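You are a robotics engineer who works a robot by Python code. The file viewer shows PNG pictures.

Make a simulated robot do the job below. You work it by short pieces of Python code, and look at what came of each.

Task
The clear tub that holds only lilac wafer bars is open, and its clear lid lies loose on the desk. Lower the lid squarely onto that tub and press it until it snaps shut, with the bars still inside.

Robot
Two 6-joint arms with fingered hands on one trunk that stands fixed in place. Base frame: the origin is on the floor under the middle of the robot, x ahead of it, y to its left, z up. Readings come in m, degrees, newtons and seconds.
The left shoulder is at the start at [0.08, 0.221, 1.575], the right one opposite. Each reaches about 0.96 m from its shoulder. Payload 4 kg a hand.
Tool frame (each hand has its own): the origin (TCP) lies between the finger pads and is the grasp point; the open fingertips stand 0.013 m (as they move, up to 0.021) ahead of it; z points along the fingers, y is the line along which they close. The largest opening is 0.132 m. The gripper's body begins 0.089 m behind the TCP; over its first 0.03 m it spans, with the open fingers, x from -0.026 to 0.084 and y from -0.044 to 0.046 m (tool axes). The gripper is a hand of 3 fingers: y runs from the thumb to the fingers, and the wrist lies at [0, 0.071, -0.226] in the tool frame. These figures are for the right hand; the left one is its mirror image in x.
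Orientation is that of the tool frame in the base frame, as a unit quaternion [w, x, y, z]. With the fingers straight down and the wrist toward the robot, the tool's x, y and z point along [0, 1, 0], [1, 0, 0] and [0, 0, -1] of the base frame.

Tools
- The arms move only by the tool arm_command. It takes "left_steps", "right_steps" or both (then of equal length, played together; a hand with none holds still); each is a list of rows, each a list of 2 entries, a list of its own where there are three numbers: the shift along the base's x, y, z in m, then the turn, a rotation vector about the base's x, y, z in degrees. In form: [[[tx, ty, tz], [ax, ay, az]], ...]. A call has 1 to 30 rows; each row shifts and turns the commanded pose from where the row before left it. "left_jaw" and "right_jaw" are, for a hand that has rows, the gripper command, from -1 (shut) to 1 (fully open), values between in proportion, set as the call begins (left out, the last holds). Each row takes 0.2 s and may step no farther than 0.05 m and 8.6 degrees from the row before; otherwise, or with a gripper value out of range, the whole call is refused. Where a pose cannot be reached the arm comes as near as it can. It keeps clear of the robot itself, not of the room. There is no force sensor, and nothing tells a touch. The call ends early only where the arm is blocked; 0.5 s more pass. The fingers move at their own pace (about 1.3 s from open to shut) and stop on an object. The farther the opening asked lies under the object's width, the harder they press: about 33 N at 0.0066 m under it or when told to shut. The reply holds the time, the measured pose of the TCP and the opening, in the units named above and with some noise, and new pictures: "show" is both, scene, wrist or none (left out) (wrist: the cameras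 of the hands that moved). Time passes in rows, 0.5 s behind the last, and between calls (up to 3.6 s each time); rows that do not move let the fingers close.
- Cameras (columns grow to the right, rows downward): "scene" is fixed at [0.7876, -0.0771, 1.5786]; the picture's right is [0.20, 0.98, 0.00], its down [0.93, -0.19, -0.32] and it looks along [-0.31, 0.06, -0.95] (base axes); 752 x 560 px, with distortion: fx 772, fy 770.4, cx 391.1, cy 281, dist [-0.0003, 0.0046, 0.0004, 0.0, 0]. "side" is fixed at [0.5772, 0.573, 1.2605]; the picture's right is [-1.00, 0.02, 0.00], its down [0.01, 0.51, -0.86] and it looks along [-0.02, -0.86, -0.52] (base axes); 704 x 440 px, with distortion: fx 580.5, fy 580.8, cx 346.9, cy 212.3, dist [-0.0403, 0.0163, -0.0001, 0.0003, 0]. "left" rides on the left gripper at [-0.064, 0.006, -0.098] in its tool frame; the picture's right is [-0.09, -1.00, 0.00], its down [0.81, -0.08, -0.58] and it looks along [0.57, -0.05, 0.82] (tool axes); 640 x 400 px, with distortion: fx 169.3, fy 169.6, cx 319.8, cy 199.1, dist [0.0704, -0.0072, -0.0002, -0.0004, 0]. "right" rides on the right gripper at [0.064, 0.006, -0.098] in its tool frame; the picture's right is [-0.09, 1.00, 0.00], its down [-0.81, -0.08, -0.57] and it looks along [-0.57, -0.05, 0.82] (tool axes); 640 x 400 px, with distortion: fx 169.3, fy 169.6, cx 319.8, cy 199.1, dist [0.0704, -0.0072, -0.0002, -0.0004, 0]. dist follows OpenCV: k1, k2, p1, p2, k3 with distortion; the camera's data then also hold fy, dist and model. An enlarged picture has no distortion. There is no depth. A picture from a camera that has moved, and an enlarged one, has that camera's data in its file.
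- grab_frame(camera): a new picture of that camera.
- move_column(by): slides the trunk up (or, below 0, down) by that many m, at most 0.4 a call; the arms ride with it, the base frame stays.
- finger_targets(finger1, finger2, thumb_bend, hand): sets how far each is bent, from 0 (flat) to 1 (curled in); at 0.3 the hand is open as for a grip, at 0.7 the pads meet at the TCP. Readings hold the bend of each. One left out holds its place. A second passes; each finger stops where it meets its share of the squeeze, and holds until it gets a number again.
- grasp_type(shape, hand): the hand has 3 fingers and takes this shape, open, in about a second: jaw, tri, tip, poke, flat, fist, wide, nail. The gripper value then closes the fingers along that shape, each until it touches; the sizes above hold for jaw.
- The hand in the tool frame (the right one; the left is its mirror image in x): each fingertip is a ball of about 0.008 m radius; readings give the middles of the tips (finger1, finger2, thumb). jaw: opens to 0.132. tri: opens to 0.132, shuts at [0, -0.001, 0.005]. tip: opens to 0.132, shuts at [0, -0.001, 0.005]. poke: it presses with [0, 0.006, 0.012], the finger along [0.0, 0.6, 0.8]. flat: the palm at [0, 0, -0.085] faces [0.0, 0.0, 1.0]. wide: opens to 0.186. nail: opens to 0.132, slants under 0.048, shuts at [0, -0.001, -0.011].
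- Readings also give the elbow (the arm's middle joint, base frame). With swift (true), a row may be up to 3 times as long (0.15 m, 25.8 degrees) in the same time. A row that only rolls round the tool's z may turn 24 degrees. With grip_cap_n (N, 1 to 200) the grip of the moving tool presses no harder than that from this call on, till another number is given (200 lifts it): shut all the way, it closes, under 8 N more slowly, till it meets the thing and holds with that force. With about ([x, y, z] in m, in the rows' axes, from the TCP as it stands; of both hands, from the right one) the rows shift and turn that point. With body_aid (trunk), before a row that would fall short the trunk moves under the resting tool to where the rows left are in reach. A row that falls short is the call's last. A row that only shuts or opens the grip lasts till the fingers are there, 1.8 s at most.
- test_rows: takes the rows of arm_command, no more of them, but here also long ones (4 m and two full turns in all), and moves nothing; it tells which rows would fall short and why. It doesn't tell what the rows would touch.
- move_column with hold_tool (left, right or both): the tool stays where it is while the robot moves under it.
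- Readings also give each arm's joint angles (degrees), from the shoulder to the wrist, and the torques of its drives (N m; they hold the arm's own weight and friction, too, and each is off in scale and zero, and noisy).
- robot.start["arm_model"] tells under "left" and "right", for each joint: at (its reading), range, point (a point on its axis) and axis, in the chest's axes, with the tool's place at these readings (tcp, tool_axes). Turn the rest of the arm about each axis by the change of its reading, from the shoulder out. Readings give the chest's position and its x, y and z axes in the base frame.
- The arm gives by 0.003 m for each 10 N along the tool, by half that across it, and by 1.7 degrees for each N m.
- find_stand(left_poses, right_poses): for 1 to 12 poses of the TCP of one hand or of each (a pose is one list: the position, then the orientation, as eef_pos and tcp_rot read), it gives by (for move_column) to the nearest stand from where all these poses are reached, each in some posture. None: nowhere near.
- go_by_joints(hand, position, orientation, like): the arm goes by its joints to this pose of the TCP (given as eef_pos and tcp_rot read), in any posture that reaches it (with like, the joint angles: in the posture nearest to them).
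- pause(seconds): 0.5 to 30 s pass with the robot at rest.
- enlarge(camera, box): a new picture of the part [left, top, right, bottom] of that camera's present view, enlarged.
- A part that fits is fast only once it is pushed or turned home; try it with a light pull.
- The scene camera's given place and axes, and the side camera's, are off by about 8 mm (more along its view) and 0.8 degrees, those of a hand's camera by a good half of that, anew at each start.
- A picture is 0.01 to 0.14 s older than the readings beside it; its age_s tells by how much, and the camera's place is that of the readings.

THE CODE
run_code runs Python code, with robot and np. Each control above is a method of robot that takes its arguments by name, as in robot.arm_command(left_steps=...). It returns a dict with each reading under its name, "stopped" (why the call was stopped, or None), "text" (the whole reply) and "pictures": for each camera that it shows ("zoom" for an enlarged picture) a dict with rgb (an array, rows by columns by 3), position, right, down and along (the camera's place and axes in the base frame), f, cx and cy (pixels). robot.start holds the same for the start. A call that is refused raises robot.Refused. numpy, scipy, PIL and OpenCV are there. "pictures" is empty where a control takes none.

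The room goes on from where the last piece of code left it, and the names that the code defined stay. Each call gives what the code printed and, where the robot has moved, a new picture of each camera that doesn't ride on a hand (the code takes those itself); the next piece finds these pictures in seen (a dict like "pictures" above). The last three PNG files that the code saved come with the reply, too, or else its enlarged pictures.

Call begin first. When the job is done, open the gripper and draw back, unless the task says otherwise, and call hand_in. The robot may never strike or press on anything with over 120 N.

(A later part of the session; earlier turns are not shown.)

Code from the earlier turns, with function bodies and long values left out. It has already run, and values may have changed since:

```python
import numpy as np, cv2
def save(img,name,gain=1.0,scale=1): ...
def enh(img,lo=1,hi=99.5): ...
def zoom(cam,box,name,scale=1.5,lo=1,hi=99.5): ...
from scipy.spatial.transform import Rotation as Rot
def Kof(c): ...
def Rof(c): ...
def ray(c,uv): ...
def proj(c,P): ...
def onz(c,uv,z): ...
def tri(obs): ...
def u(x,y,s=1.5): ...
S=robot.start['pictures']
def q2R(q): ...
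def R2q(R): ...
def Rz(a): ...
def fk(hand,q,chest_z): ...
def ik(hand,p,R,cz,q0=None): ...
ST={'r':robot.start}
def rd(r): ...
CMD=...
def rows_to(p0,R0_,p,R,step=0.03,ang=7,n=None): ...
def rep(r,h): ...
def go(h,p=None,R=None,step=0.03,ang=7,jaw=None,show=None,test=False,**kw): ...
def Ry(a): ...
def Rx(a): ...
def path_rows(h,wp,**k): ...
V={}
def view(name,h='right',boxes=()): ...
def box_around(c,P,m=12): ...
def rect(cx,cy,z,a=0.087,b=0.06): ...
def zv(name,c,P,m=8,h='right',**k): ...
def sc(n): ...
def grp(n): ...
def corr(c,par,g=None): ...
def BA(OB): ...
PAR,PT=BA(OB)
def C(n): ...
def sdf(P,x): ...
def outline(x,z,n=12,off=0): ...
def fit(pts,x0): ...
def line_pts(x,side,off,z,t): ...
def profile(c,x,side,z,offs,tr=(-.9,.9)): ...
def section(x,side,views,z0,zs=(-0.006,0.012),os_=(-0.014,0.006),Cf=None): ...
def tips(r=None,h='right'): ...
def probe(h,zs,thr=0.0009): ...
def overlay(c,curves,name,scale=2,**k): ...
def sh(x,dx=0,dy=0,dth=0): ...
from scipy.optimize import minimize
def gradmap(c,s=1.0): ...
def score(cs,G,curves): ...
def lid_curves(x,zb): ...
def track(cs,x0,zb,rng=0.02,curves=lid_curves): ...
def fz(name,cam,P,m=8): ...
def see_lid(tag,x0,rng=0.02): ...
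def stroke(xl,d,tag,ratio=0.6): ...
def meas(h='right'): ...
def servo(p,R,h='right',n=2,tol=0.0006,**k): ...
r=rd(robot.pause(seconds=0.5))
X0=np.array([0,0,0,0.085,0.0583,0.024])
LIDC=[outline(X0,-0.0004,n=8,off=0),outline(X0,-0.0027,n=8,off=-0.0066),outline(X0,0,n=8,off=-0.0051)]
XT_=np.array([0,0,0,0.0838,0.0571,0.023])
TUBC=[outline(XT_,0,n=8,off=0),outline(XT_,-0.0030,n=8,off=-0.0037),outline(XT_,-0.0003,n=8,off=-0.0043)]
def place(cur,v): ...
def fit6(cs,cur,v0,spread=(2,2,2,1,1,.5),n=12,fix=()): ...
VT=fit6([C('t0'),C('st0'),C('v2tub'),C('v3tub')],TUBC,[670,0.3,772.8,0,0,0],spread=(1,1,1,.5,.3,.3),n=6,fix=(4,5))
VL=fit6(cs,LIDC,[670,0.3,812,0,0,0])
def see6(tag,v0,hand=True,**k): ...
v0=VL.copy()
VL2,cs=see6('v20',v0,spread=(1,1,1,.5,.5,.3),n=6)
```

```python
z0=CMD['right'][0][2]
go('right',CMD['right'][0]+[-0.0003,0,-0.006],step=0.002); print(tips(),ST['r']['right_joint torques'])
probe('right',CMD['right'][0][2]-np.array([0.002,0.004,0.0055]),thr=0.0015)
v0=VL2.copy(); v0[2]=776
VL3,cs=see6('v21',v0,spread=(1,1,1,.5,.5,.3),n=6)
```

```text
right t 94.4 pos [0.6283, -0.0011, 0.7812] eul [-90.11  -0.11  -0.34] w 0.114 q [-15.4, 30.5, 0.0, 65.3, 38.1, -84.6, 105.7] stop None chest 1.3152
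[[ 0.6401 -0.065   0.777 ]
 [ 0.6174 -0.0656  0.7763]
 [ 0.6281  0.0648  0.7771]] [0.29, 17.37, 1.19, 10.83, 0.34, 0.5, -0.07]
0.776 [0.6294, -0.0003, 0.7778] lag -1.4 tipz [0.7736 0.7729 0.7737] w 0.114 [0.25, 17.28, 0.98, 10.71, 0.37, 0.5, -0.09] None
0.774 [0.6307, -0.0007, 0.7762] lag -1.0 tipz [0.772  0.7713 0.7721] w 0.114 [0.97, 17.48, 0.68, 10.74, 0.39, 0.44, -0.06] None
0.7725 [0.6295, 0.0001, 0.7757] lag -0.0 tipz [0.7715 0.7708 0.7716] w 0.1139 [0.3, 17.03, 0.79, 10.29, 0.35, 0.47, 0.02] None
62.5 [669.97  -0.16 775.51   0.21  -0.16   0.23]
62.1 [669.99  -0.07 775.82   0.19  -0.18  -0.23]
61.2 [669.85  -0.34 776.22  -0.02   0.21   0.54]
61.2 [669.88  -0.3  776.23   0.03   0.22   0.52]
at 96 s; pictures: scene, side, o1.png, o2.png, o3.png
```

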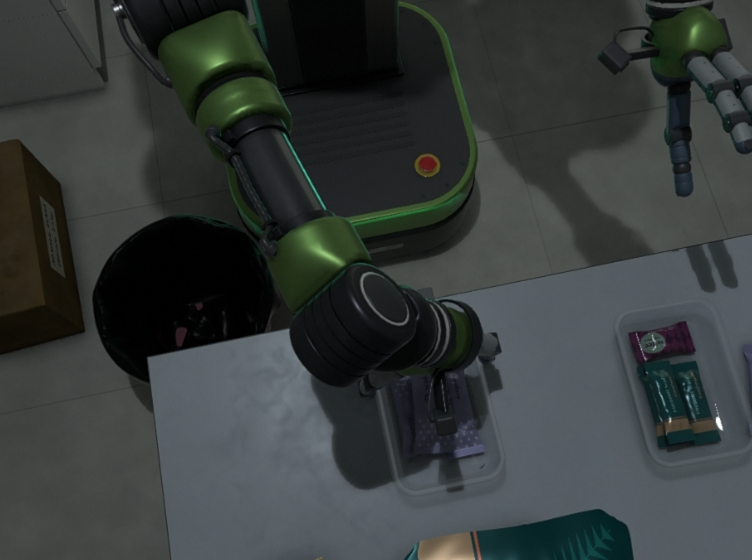

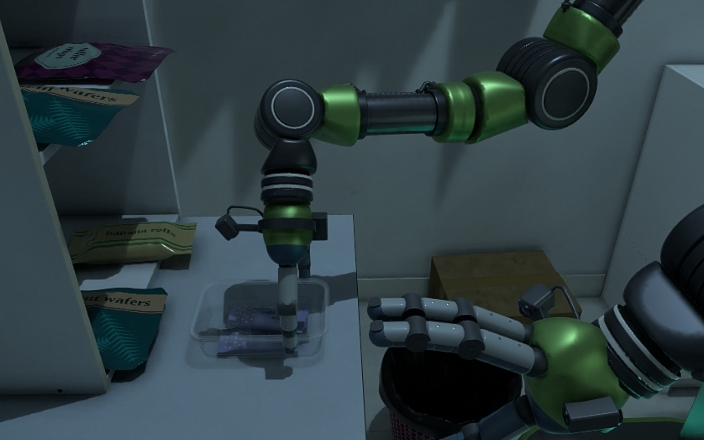

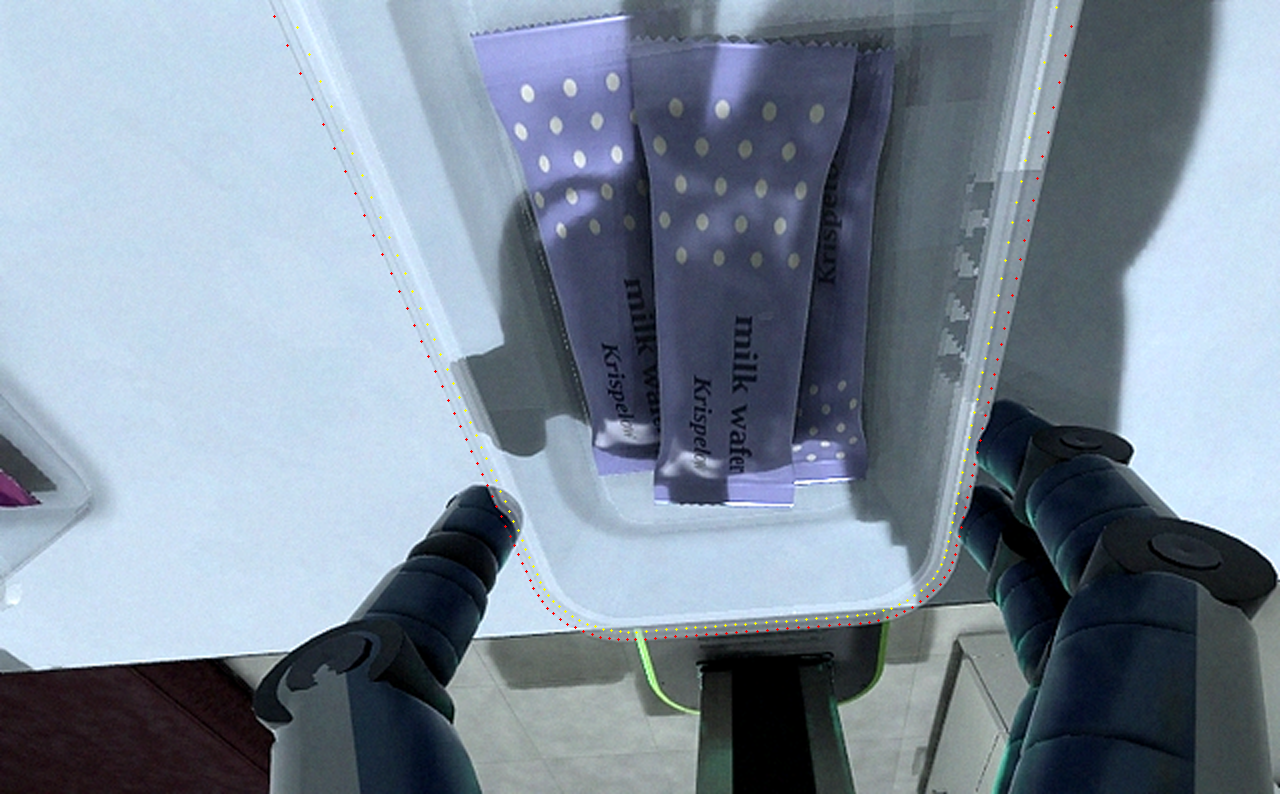

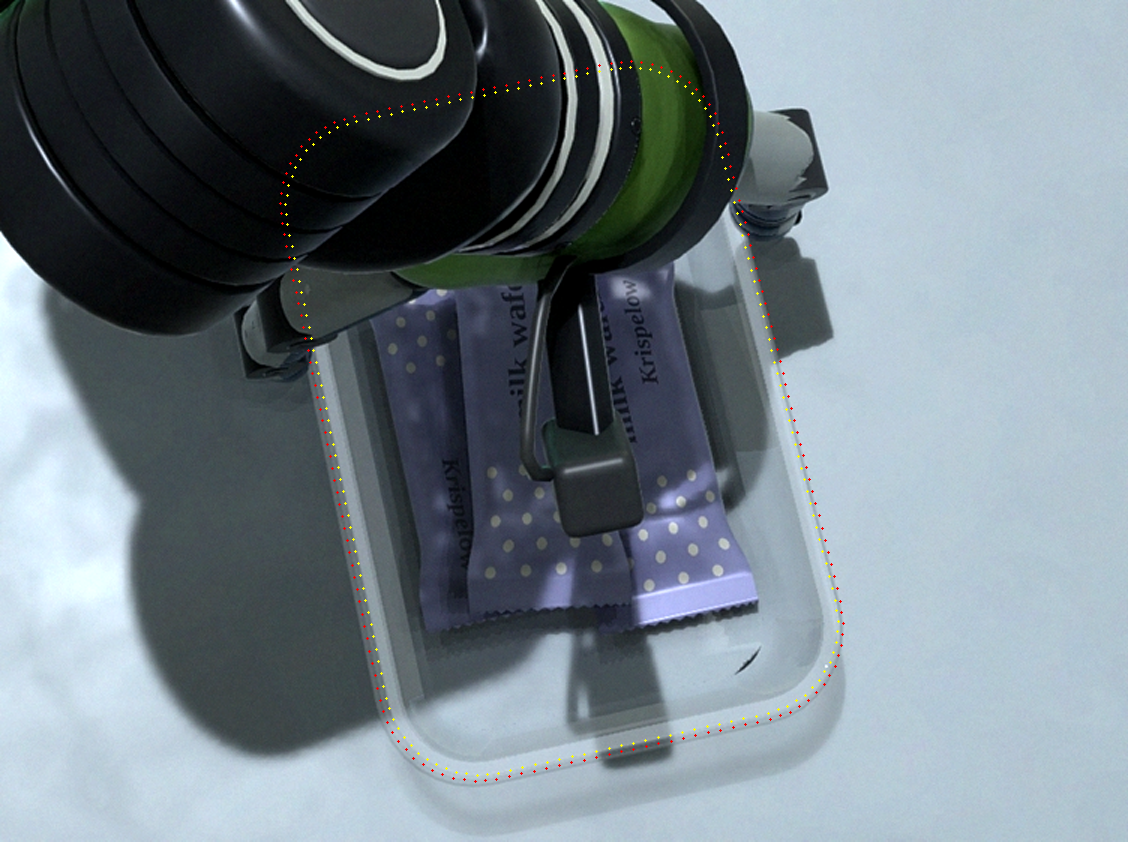

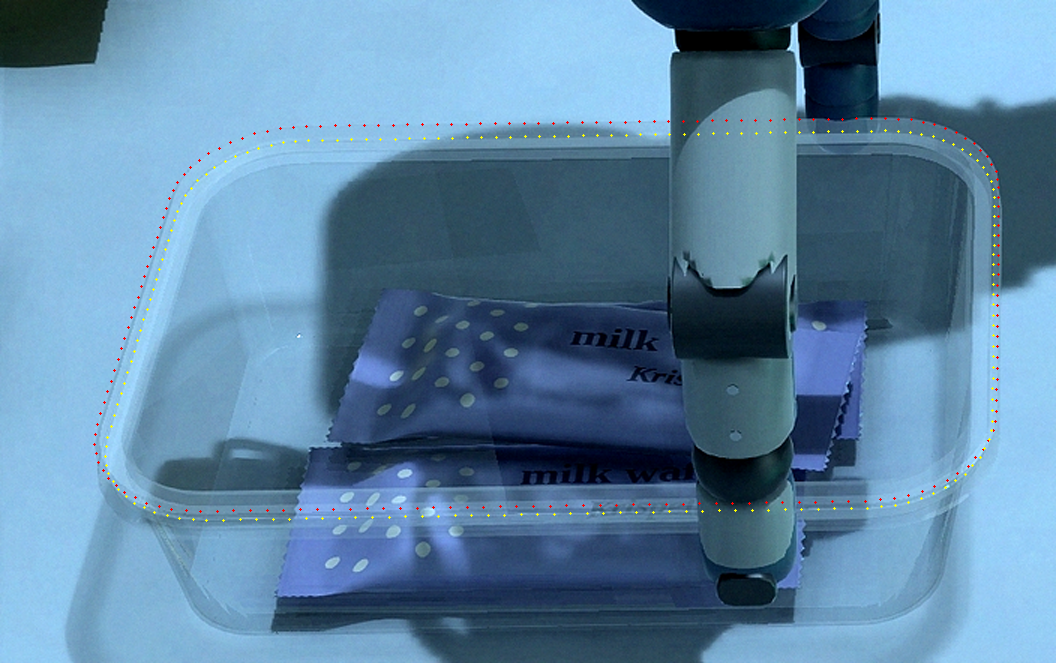

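```python
r=rd(robot.arm_command(right_steps=[[[0,0,0],[0,0,0]]]*4,right_jaw=0.95)); rep(r,'right'); print(tips())
go('right',CMD['right'][0]+[0,0,0.03],step=0.005)
go('right',[0.672,0,0.83],step=0.01)
rd(robot.pause(seconds=0.5))
VL4,cs=see6('v22',VL3,spread=(1,1,1,.5,.5,.3),n=6)
V['rest_a']=zv('rest_a',corr(dict(S['side'],cam='side'),PAR),np.array([[0.755,0.06,0.78],[0.70,0.06,0.755],[0.755,0.0,0.78]]),m=4,h='side')
V['rest_b']=zv('rest_b',corr(dict(S['side'],cam='side'),PAR),np.array([[0.585,0.06,0.78],[0.64,0.06,0.755],[0.585,0.0,0.78]]),m=4,h='side')
overlay(cs[0],[],'o1',2)
```

```text
right t 98.2 pos [0.6292, -0.0001, 0.7755] eul [-90.11  -0.11  -0.34] w 0.1287 q [-15.4, 30.6, 0.0, 64.3, 38.2, -83.8, 105.1] stop None chest 1.3152
[[ 0.641  -0.0724  0.7711]
 [ 0.6171 -0.0724  0.7694]
 [ 0.6292  0.0728  0.7713]]
right t 100.0 pos [0.6296, -0.0004, 0.8042] eul [-90.11  -0.11  -0.34] w 0.1287 q [-15.4, 30.7, 0.0, 69.1, 37.9, -87.6, 108.1] stop None chest 1.3152
right t 101.5 pos [0.6706, 0.0007, 0.8325] eul [-90.11  -0.11  -0.34] w 0.1287 q [-14.4, 38.4, 0.0, 60.5, 38.1, -87.6, 106.9] stop None chest 1.3152
74.9 [670.1    0.01 775.1    0.06  -0.31  -0.05]
73.8 [670.36  -0.62 775.16   0.26  -0.07   0.78]
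73.8 [670.35  -0.61 775.17   0.26  -0.11   0.77]
73.8 [670.34  -0.61 775.15   0.24  -0.1    0.75]
at 102 s; pictures: scene, side, rest_a.png, rest_b.png, o1.png
```

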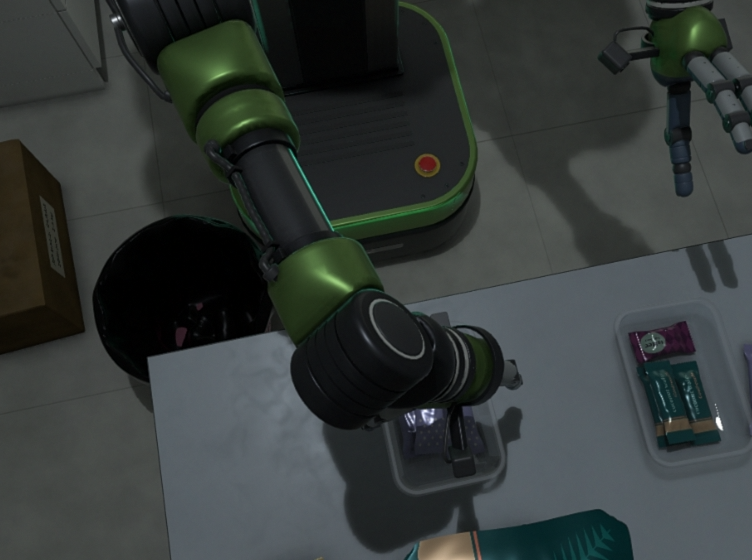

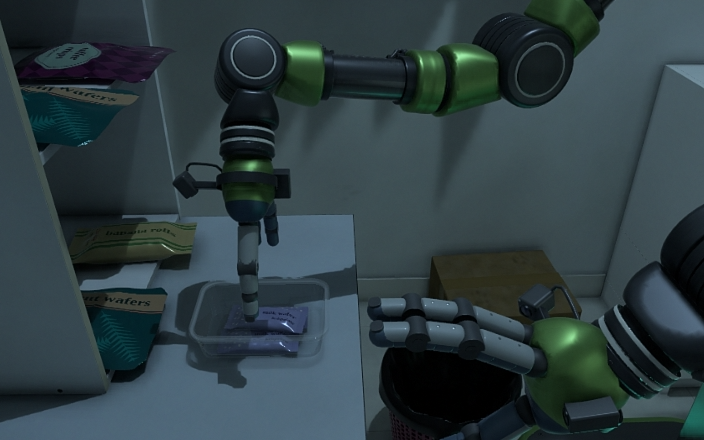

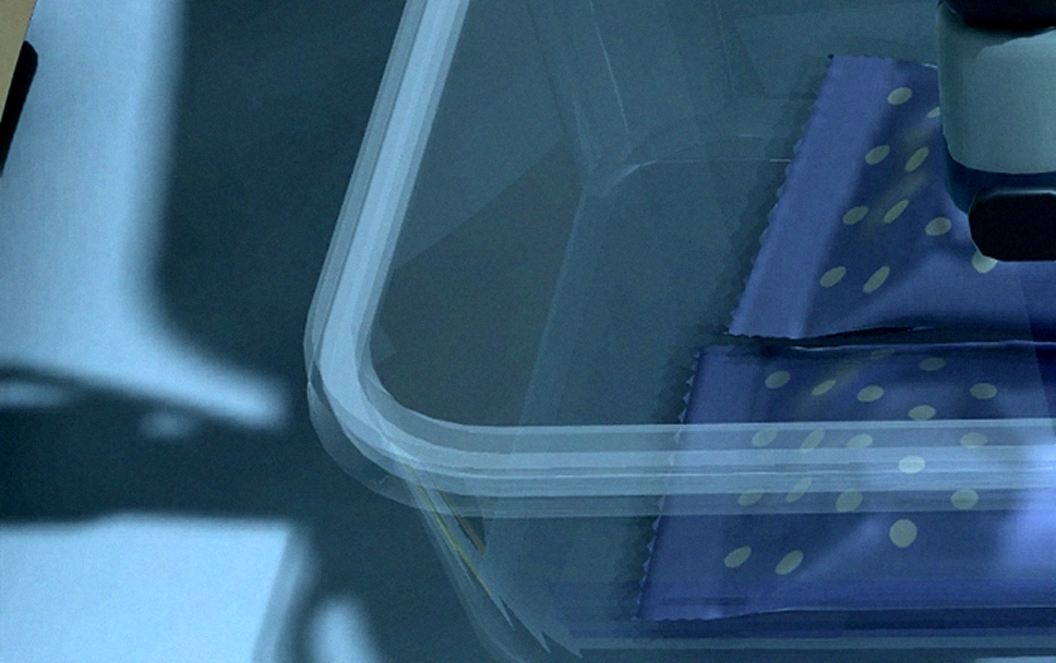

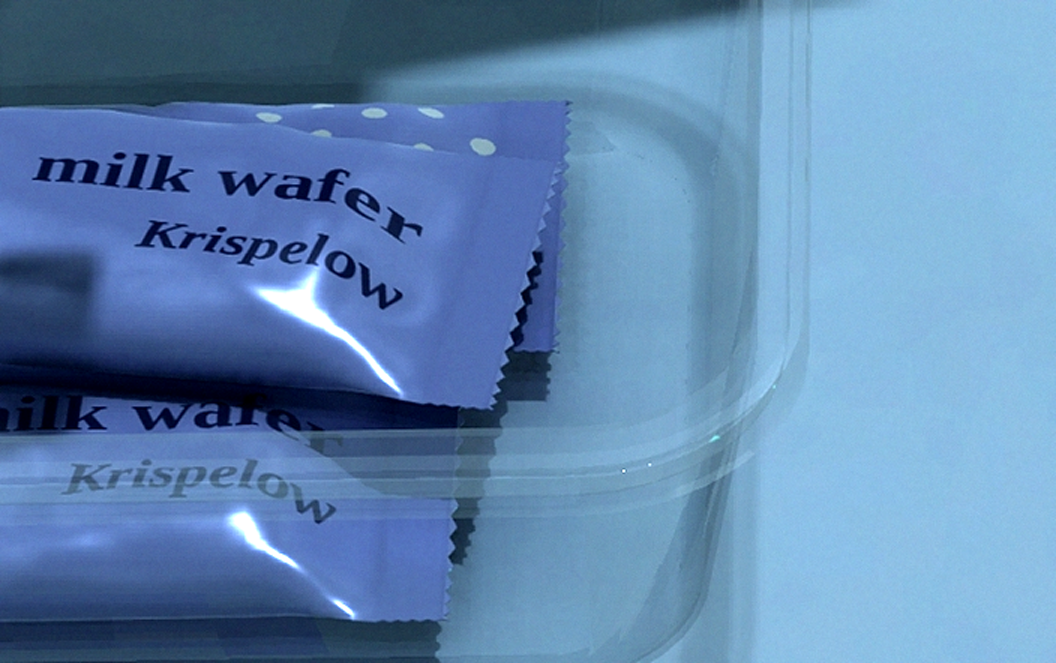

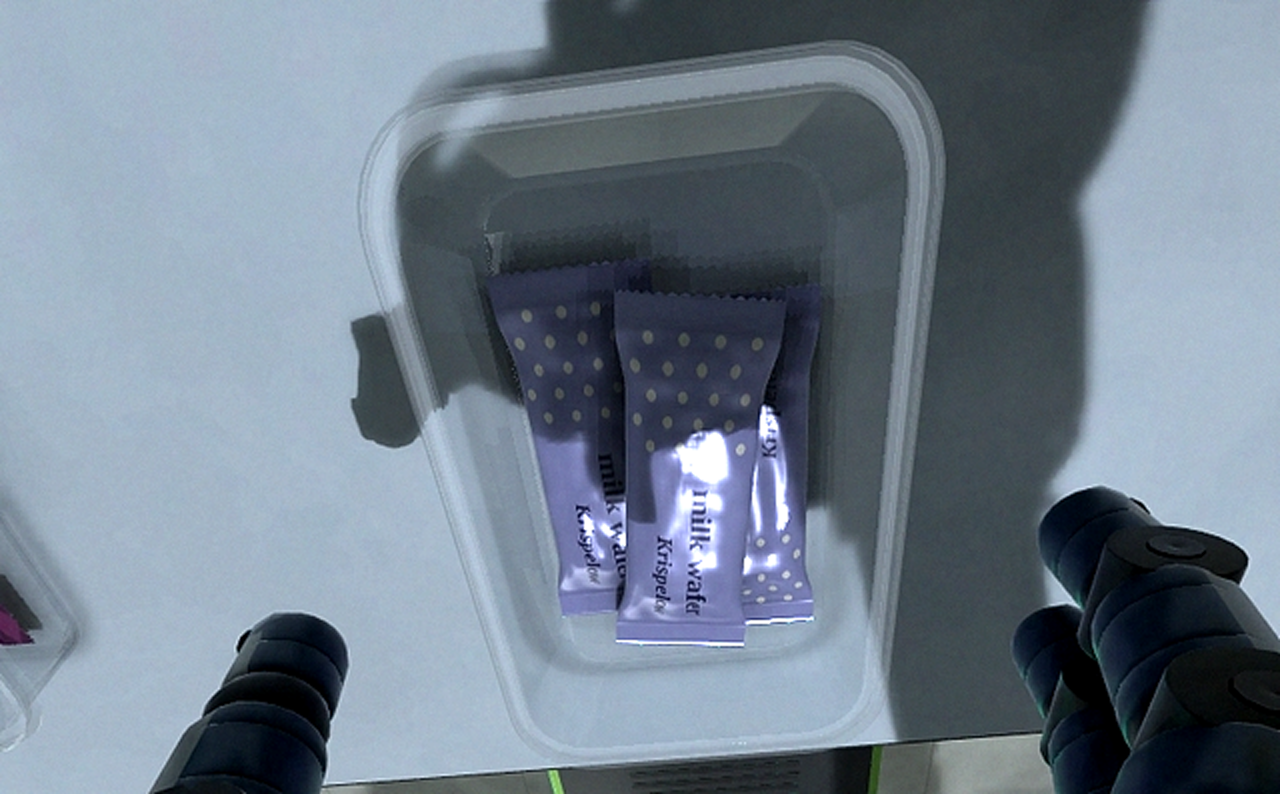

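```python
r=go('right',jaw=-1.0,grip_cap_n=25); r=rd(robot.pause(seconds=0.6)); rep(r,'right'); print(tips())
go('right',[0.6718,-0.0003,0.795],step=0.008); print(tips())
go('right',[0.6718,-0.0003,0.788],step=0.003); print(tips())
T0=np.array(ST['r']['right_joint torques'])
def force(r,h='right'):
    q=r[h+'_joint angles']; cz=r['chest position'][2]; p0=fk(h,q,cz)[0]; out=[]
    for j in (1,3):
        q2=list(q); q2[j]+=0.1; J=(fk(h,q2,cz)[0]-p0)/np.radians(0.1); out.append(-(r[h+'_joint torques'][j]-T0[j])/J[2])
    return np.round(out,1)
CS=corr(dict(S['side'],cam='side'),PAR); BOXA=np.array([[0.755,0.06,0.78],[0.70,0.06,0.755],[0.755,0.0,0.78]])
def press_to(zs,fmax=45):
    for z in zs:
        dz=z-CMD['right'][0][2]; n=int(np.ceil(abs(dz)/0.0015))
        r=rd(robot.arm_command(right_steps=[[[0,0,float(dz/n)],[0,0,0]]]*n+[[[0,0,0],[0,0,0]]])); CMD['right'][0][2]=z
        F=force(r); print(round(z,4),r['right_eef_pos'],'tipz',tips()[:,2],'w',r['right_gripper_width'],'F',F,r['stopped'])
        if r['stopped'] or F.max()>fmax: break
zv('p0',CS,BOXA,m=4,h='side')
press_to([0.785,0.782,0.779,0.776,0.773])
zv('p1',CS,BOXA,m=4,h='side');
```

```text
right t 107.2 pos [0.6706, 0.0007, 0.8326] eul [-90.11  -0.11  -0.34] w 0.0001 q [-14.5, 38.4, 0.0, 60.5, 38.1, -87.6, 106.9] stop None chest 1.3152
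right t 107.8 pos [0.6706, 0.0007, 0.8326] eul [-90.11  -0.11  -0.34] w 0.0001 q [-14.5, 38.4, 0.0, 60.5, 38.1, -87.6, 106.9] stop None chest 1.3152
[[ 0.6827 -0.0007  0.8287]
 [ 0.6589 -0.002   0.8295]
 [ 0.6704 -0.0001  0.8312]]
right t 109.3 pos [0.6706, 0.0006, 0.7974] eul [-90.11  -0.11  -0.34] w 0.0001 q [-14.4, 38.5, 0.0, 54.6, 38.4, -83.1, 103.3] stop None chest 1.3152
[[ 0.6827 -0.0008  0.7935]
 [ 0.6589 -0.0021  0.7943]
 [ 0.6704 -0.0002  0.796 ]]
right t 110.6 pos [0.6706, 0.0007, 0.7904] eul [-90.11  -0.11  -0.34] w 0.0001 q [-14.4, 38.6, 0.0, 53.3, 38.5, -82.1, 102.4] stop None chest 1.3152
[[ 0.6827 -0.0007  0.7865]
 [ 0.6589 -0.002   0.7873]
 [ 0.6704 -0.0001  0.789 ]]
0.785 [0.67, -0.0006, 0.7884] tipz [0.7845 0.7853 0.787 ] w 0.0001 F [-0.6 -1.9] None
0.782 [0.6702, -0.0009, 0.7879] tipz [0.7841 0.7848 0.7865] w 0.0001 F [2.6 6.9] None
0.779 [0.6698, -0.0002, 0.7874] tipz [0.7842 0.7842 0.786 ] w 0.0001 F [ 6.8 12.5] None
0.776 [0.6707, -0.0001, 0.7864] tipz [0.7832 0.7832 0.785 ] w 0.0001 F [10.6 15.8] None
0.773 [0.6707, 0.0001, 0.7862] tipz [0.783  0.783  0.7848] w 0.0001 F [14.  22.6] None
at 116 s; pictures: scene, side, p0.png, p1.png
```

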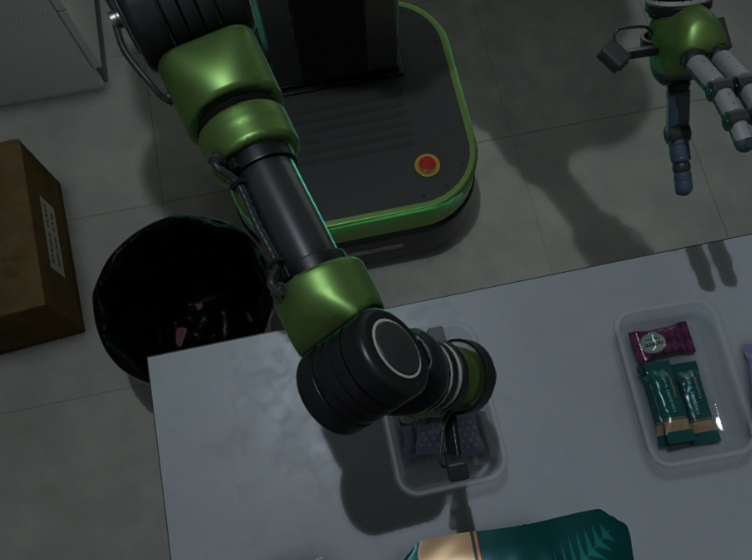

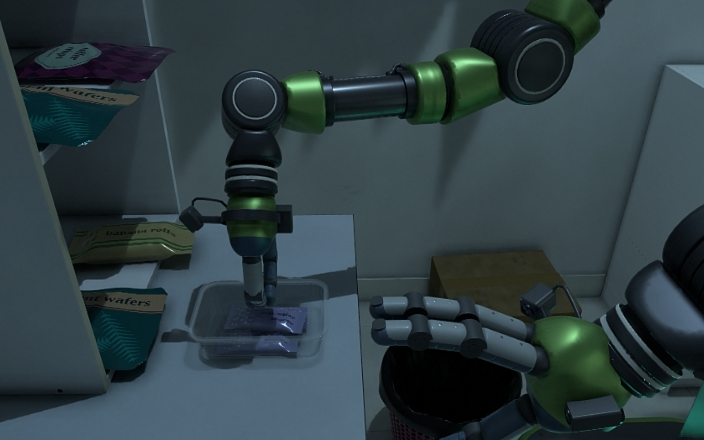

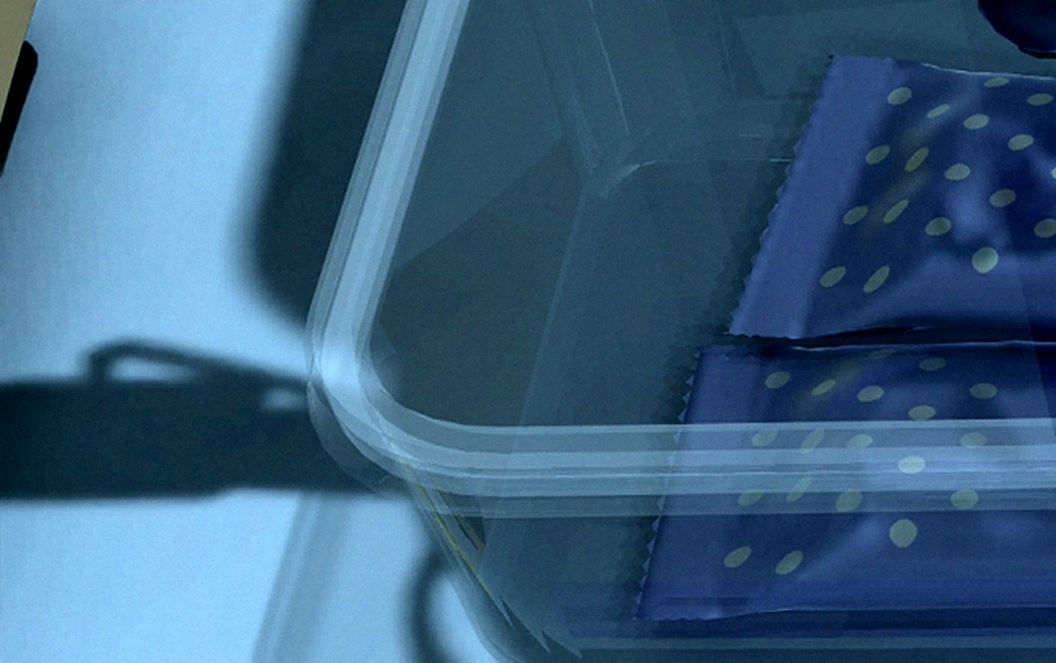

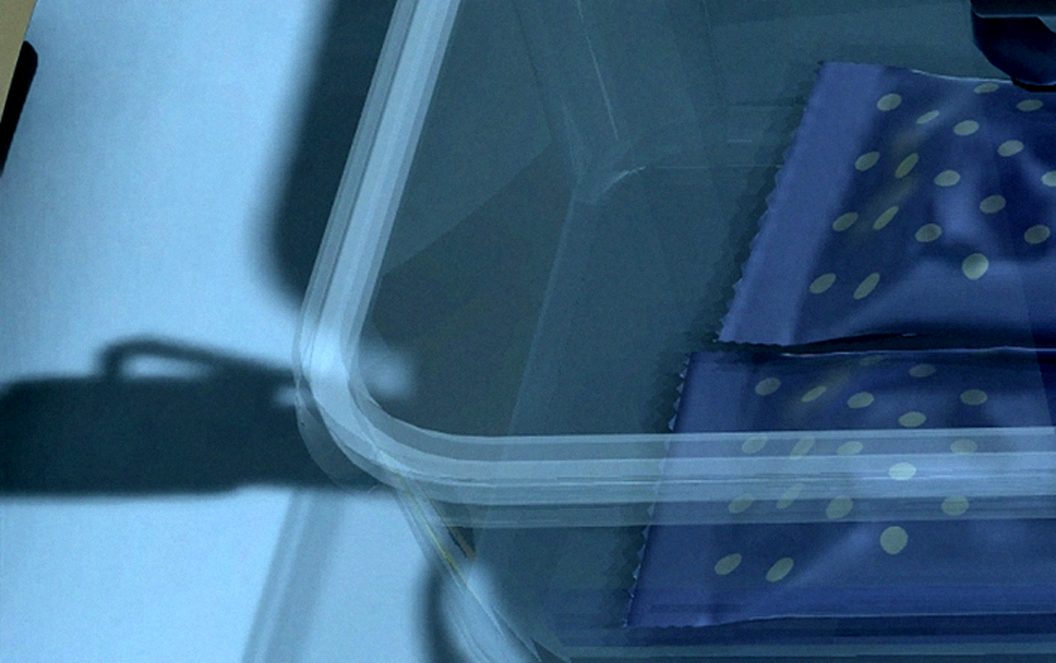

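```python
press_to([0.770,0.767,0.764,0.761],fmax=42)
r=rd(robot.pause(seconds=1.0)); rep(r,'right'); print(force(r),tips())
zv('p2',CS,BOXA,m=4,h='side'); fz('p2s','side',np.vstack([rect(0.67,0,0.78),rect(0.67,0,0.74)]));
```

```text
0.77 [0.6708, 0.0, 0.7861] tipz [0.7837 0.7829 0.7853] w 0.0001 F [16.6 28.9] None
0.767 [0.6709, 0.0, 0.7859] tipz [0.7835 0.7827 0.7851] w 0.0001 F [20.7 34.1] None
0.764 [0.6709, -0.0001, 0.7863] tipz [0.783  0.7837 0.7855] w 0.0001 F [23.2 39.6] None
0.761 [0.6709, 0.0, 0.7861] tipz [0.7828 0.7835 0.7853] w 0.0001 F [25.9 44.7] None
right t 121.2 pos [0.671, 0.0, 0.7861] eul [-90.34  -0.57  -0.12] w 0.0001 q [-14.3, 39.7, 0.0, 49.8, 38.9, -80.0, 100.8] stop None chest 1.3158
[26.6 42.7] [[ 0.6827 -0.0007  0.7828]
 [ 0.6595 -0.003   0.7835]
 [ 0.6711 -0.0008  0.7853]]
at 121 s; pictures: scene, side, p2.png, p2s.png
```

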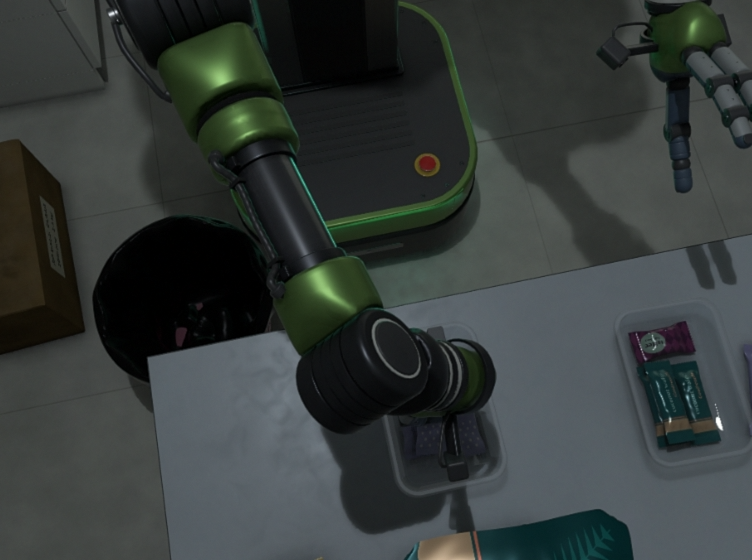

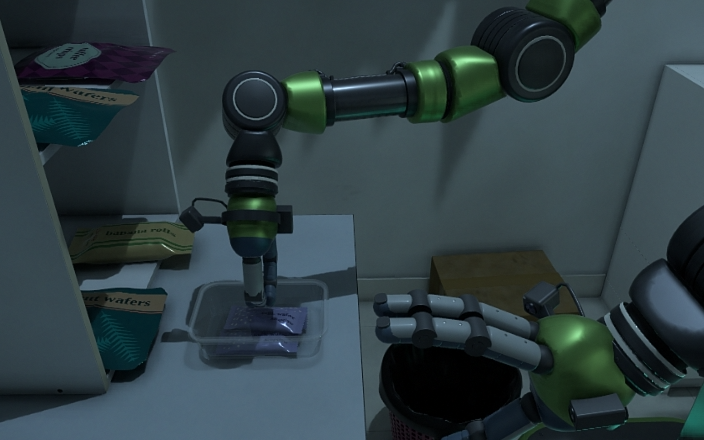

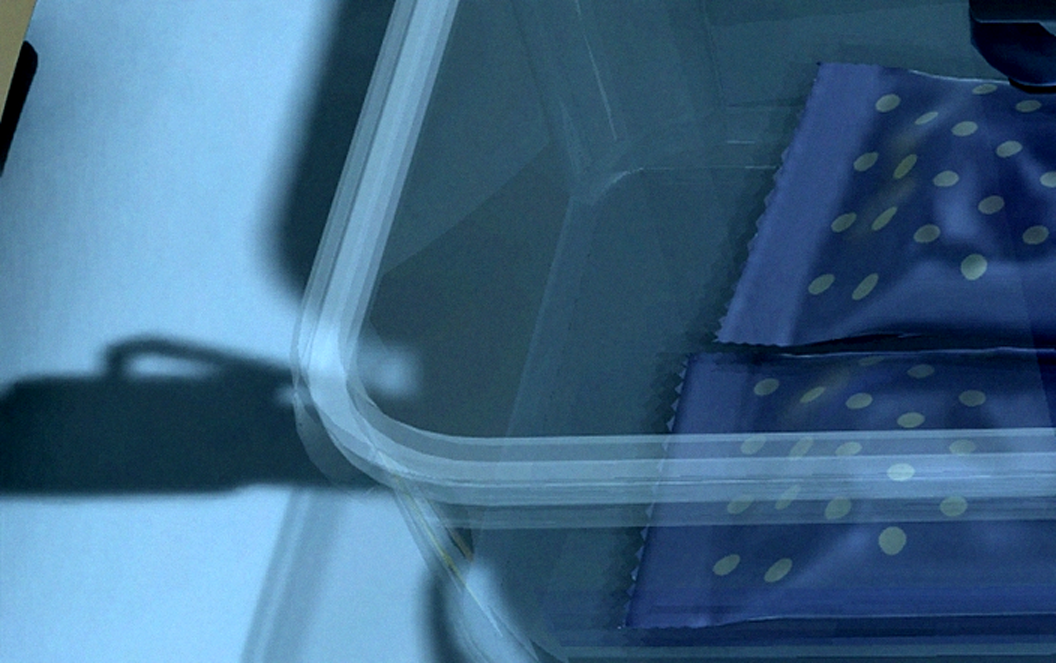

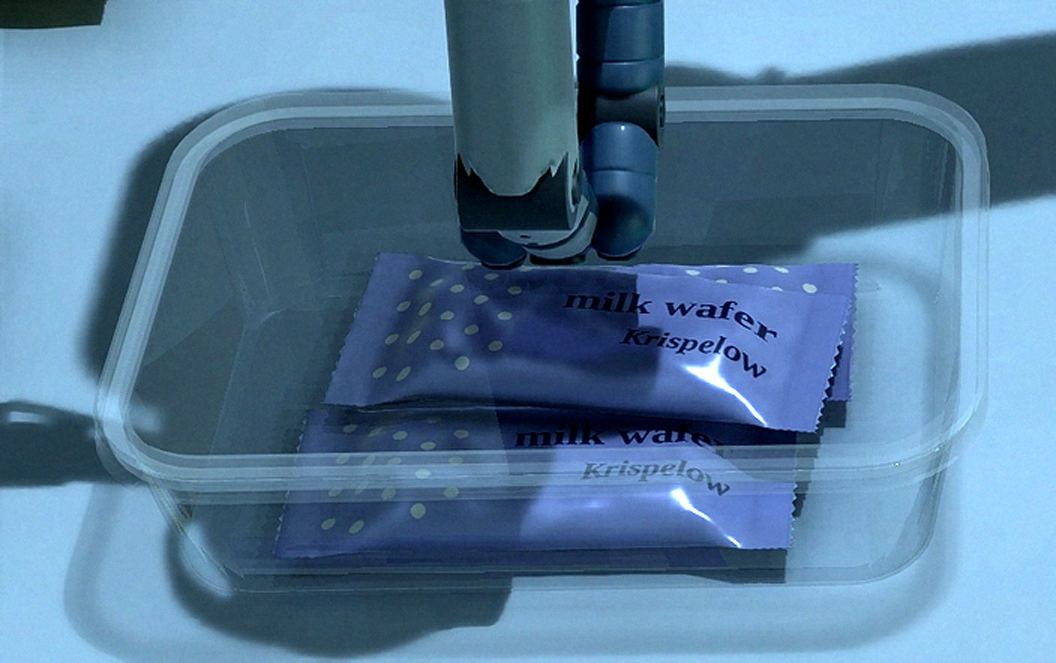

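```python
press_to([0.773,0.787],fmax=99)
go('right',[0.672,0,0.83],step=0.008)
r=go('right',jaw=1.0); r=rd(robot.pause(seconds=0.5)); rep(r,'right')
VL5,cs=see6('v23',VL4+[1.5,0.7,0,0.3,0,0],spread=(1,1,.5,.5,.3,.3),n=6)
zv('p3',CS,BOXA,m=4,h='side'); overlay(cs[0],[],'o1',2); overlay(cs[2],[],'o3',1.5)
```

```text
0.773 [0.671, -0.0001, 0.7863] tipz [0.783  0.7837 0.7855] w 0.0001 F [13.6 20.7] None
0.787 [0.6701, -0.0003, 0.7891] tipz [0.7851 0.7861 0.7883] w 0.0001 F [-1.5 -1.2] None
right t 127.2 pos [0.6702, -0.0009, 0.8325] eul [-90.23  -0.11  -0.46] w 0.0001 q [-14.4, 38.3, 0.0, 60.5, 38.1, -87.5, 106.8] stop None chest 1.3148
right t 128.2 pos [0.6702, -0.0008, 0.8325] eul [-90.23   0.    -0.46] w 0.132 q [-14.4, 38.4, 0.0, 60.4, 38.1, -87.5, 106.8] stop None chest 1.3148
right t 128.7 pos [0.6702, -0.0008, 0.8324] eul [-90.23   0.    -0.46] w 0.1315 q [-14.4, 38.4, 0.0, 60.4, 38.1, -87.5, 106.8] stop None chest 1.3148
74.1 [670.23   2.05 776.42   0.29  -0.47   0.03]
74.1 [670.22   2.04 776.37   0.28  -0.49   0.08]
72.4 [670.71   2.23 775.65   0.02   0.36  -0.23]
71.8 [670.21   1.6  775.67   0.34  -0.1    0.13]
at 129 s; pictures: scene, side, p3.png, o1.png, o3.png
```

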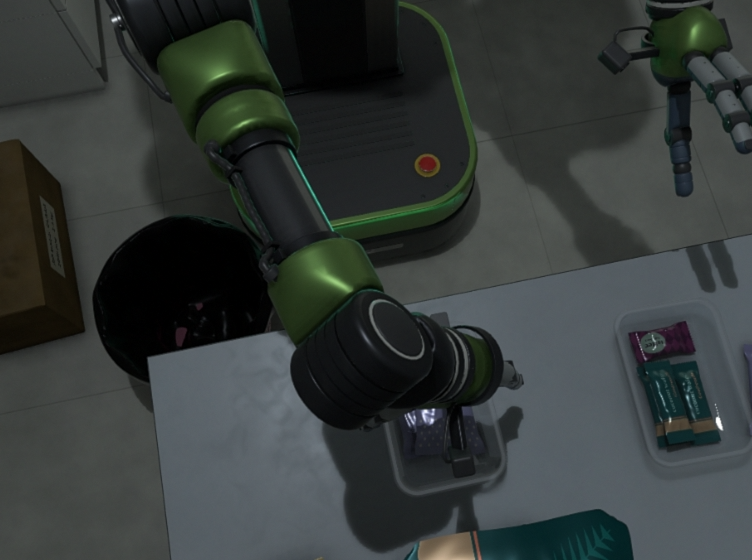

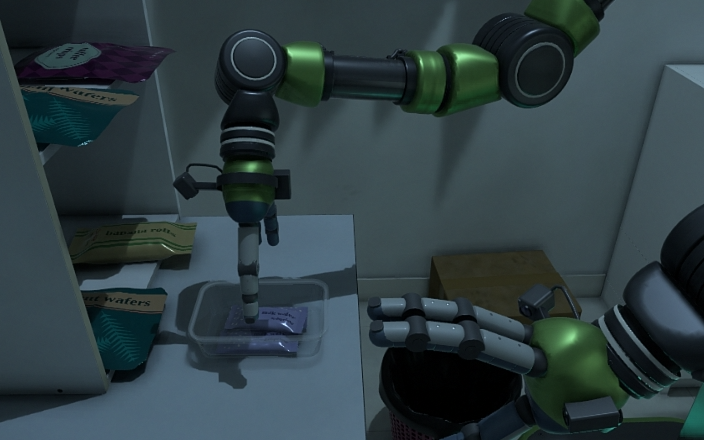

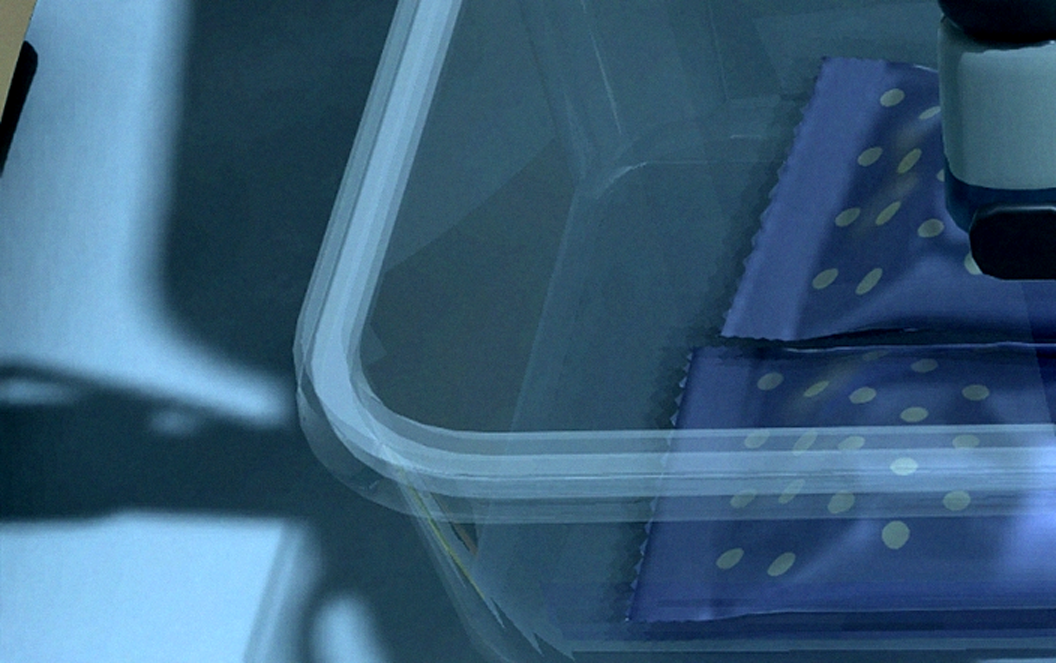

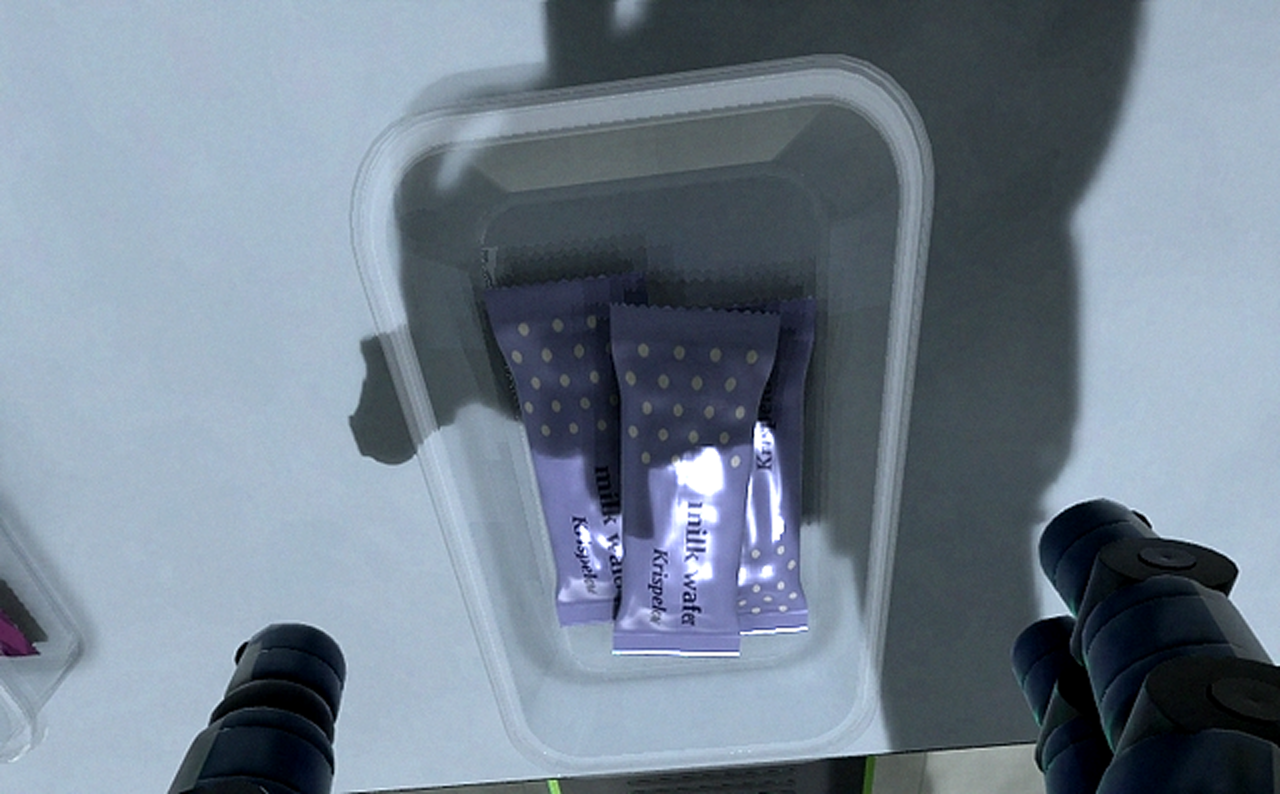

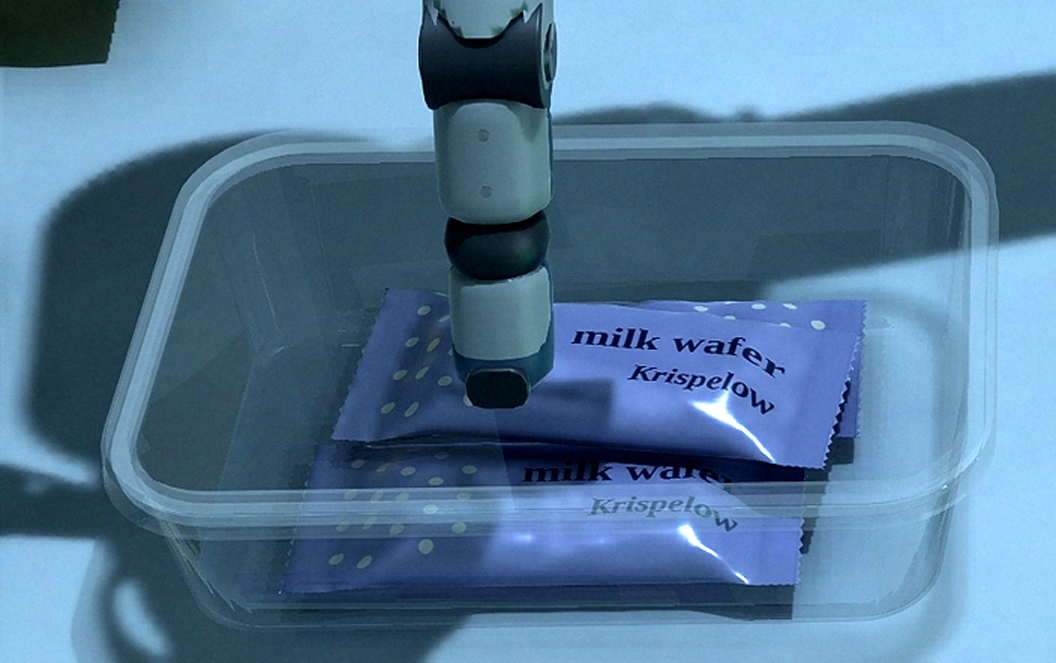

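```python
go('right',[0.6725,0.0005,0.790],Rz(0.4)*CMD['right'][1],step=0.008); print(tips())
go('right',CMD['right'][0]+[0,0,0.7812-meas()[0][2]],step=0.003); print(tips())
r=go('right',jaw=0.88); 
r=rd(robot.arm_command(right_steps=[[[0,0,0],[0,0,0]]]*8,right_jaw=0.55,grip_cap_n=7)); rep(r,'right'); print(tips(),r['right_joint torques'])
PB=np.vstack([rect(0.67,0,0.785),rect(0.67,0,0.73)])
fz('q0','side',PB)
view('v24',boxes=[[190,130,330,217],[360,110,500,197]]);
```

```text
right t 130.5 pos [0.6701, -0.0, 0.7922] eul [-89.77  -0.    -0.46] w 0.1315 q [-14.4, 39.0, 0.0, 52.8, 38.6, -82.4, 102.0] stop None chest 1.3148
[[ 0.6828 -0.0735  0.7871]
 [ 0.6576 -0.074   0.7882]
 [ 0.6702  0.075   0.7881]]
right t 131.8 pos [0.6714, 0.0005, 0.7818] eul [-89.77  -0.    -0.46] w 0.1315 q [-14.5, 39.4, 0.0, 50.2, 38.8, -80.6, 100.6] stop None chest 1.3148
[[ 0.6841 -0.073   0.7767]
 [ 0.6589 -0.0735  0.7778]
 [ 0.6715  0.0755  0.7777]]
right t 132.8 pos [0.6712, 0.0007, 0.7822] eul [-89.66  -0.    -0.34] w 0.1293 q [-14.5, 39.3, 0.0, 50.3, 38.9, -80.7, 100.6] stop None chest 1.3148
right t 134.9 pos [0.6712, 0.0005, 0.7816] eul [-89.66   0.11  -0.46] w 0.1218 q [-14.5, 39.3, 0.0, 50.2, 38.8, -80.6, 100.6] stop None chest 1.3148
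[[ 0.6844 -0.0655  0.7748]
 [ 0.6594 -0.0656  0.7769]
 [ 0.6704  0.0653  0.7748]] [0.73, 19.09, 1.02, 10.97, 0.42, 0.3, -0.04]
at 135 s; pictures: scene, side, v24.png, v24z0.png, v24z1.png
```

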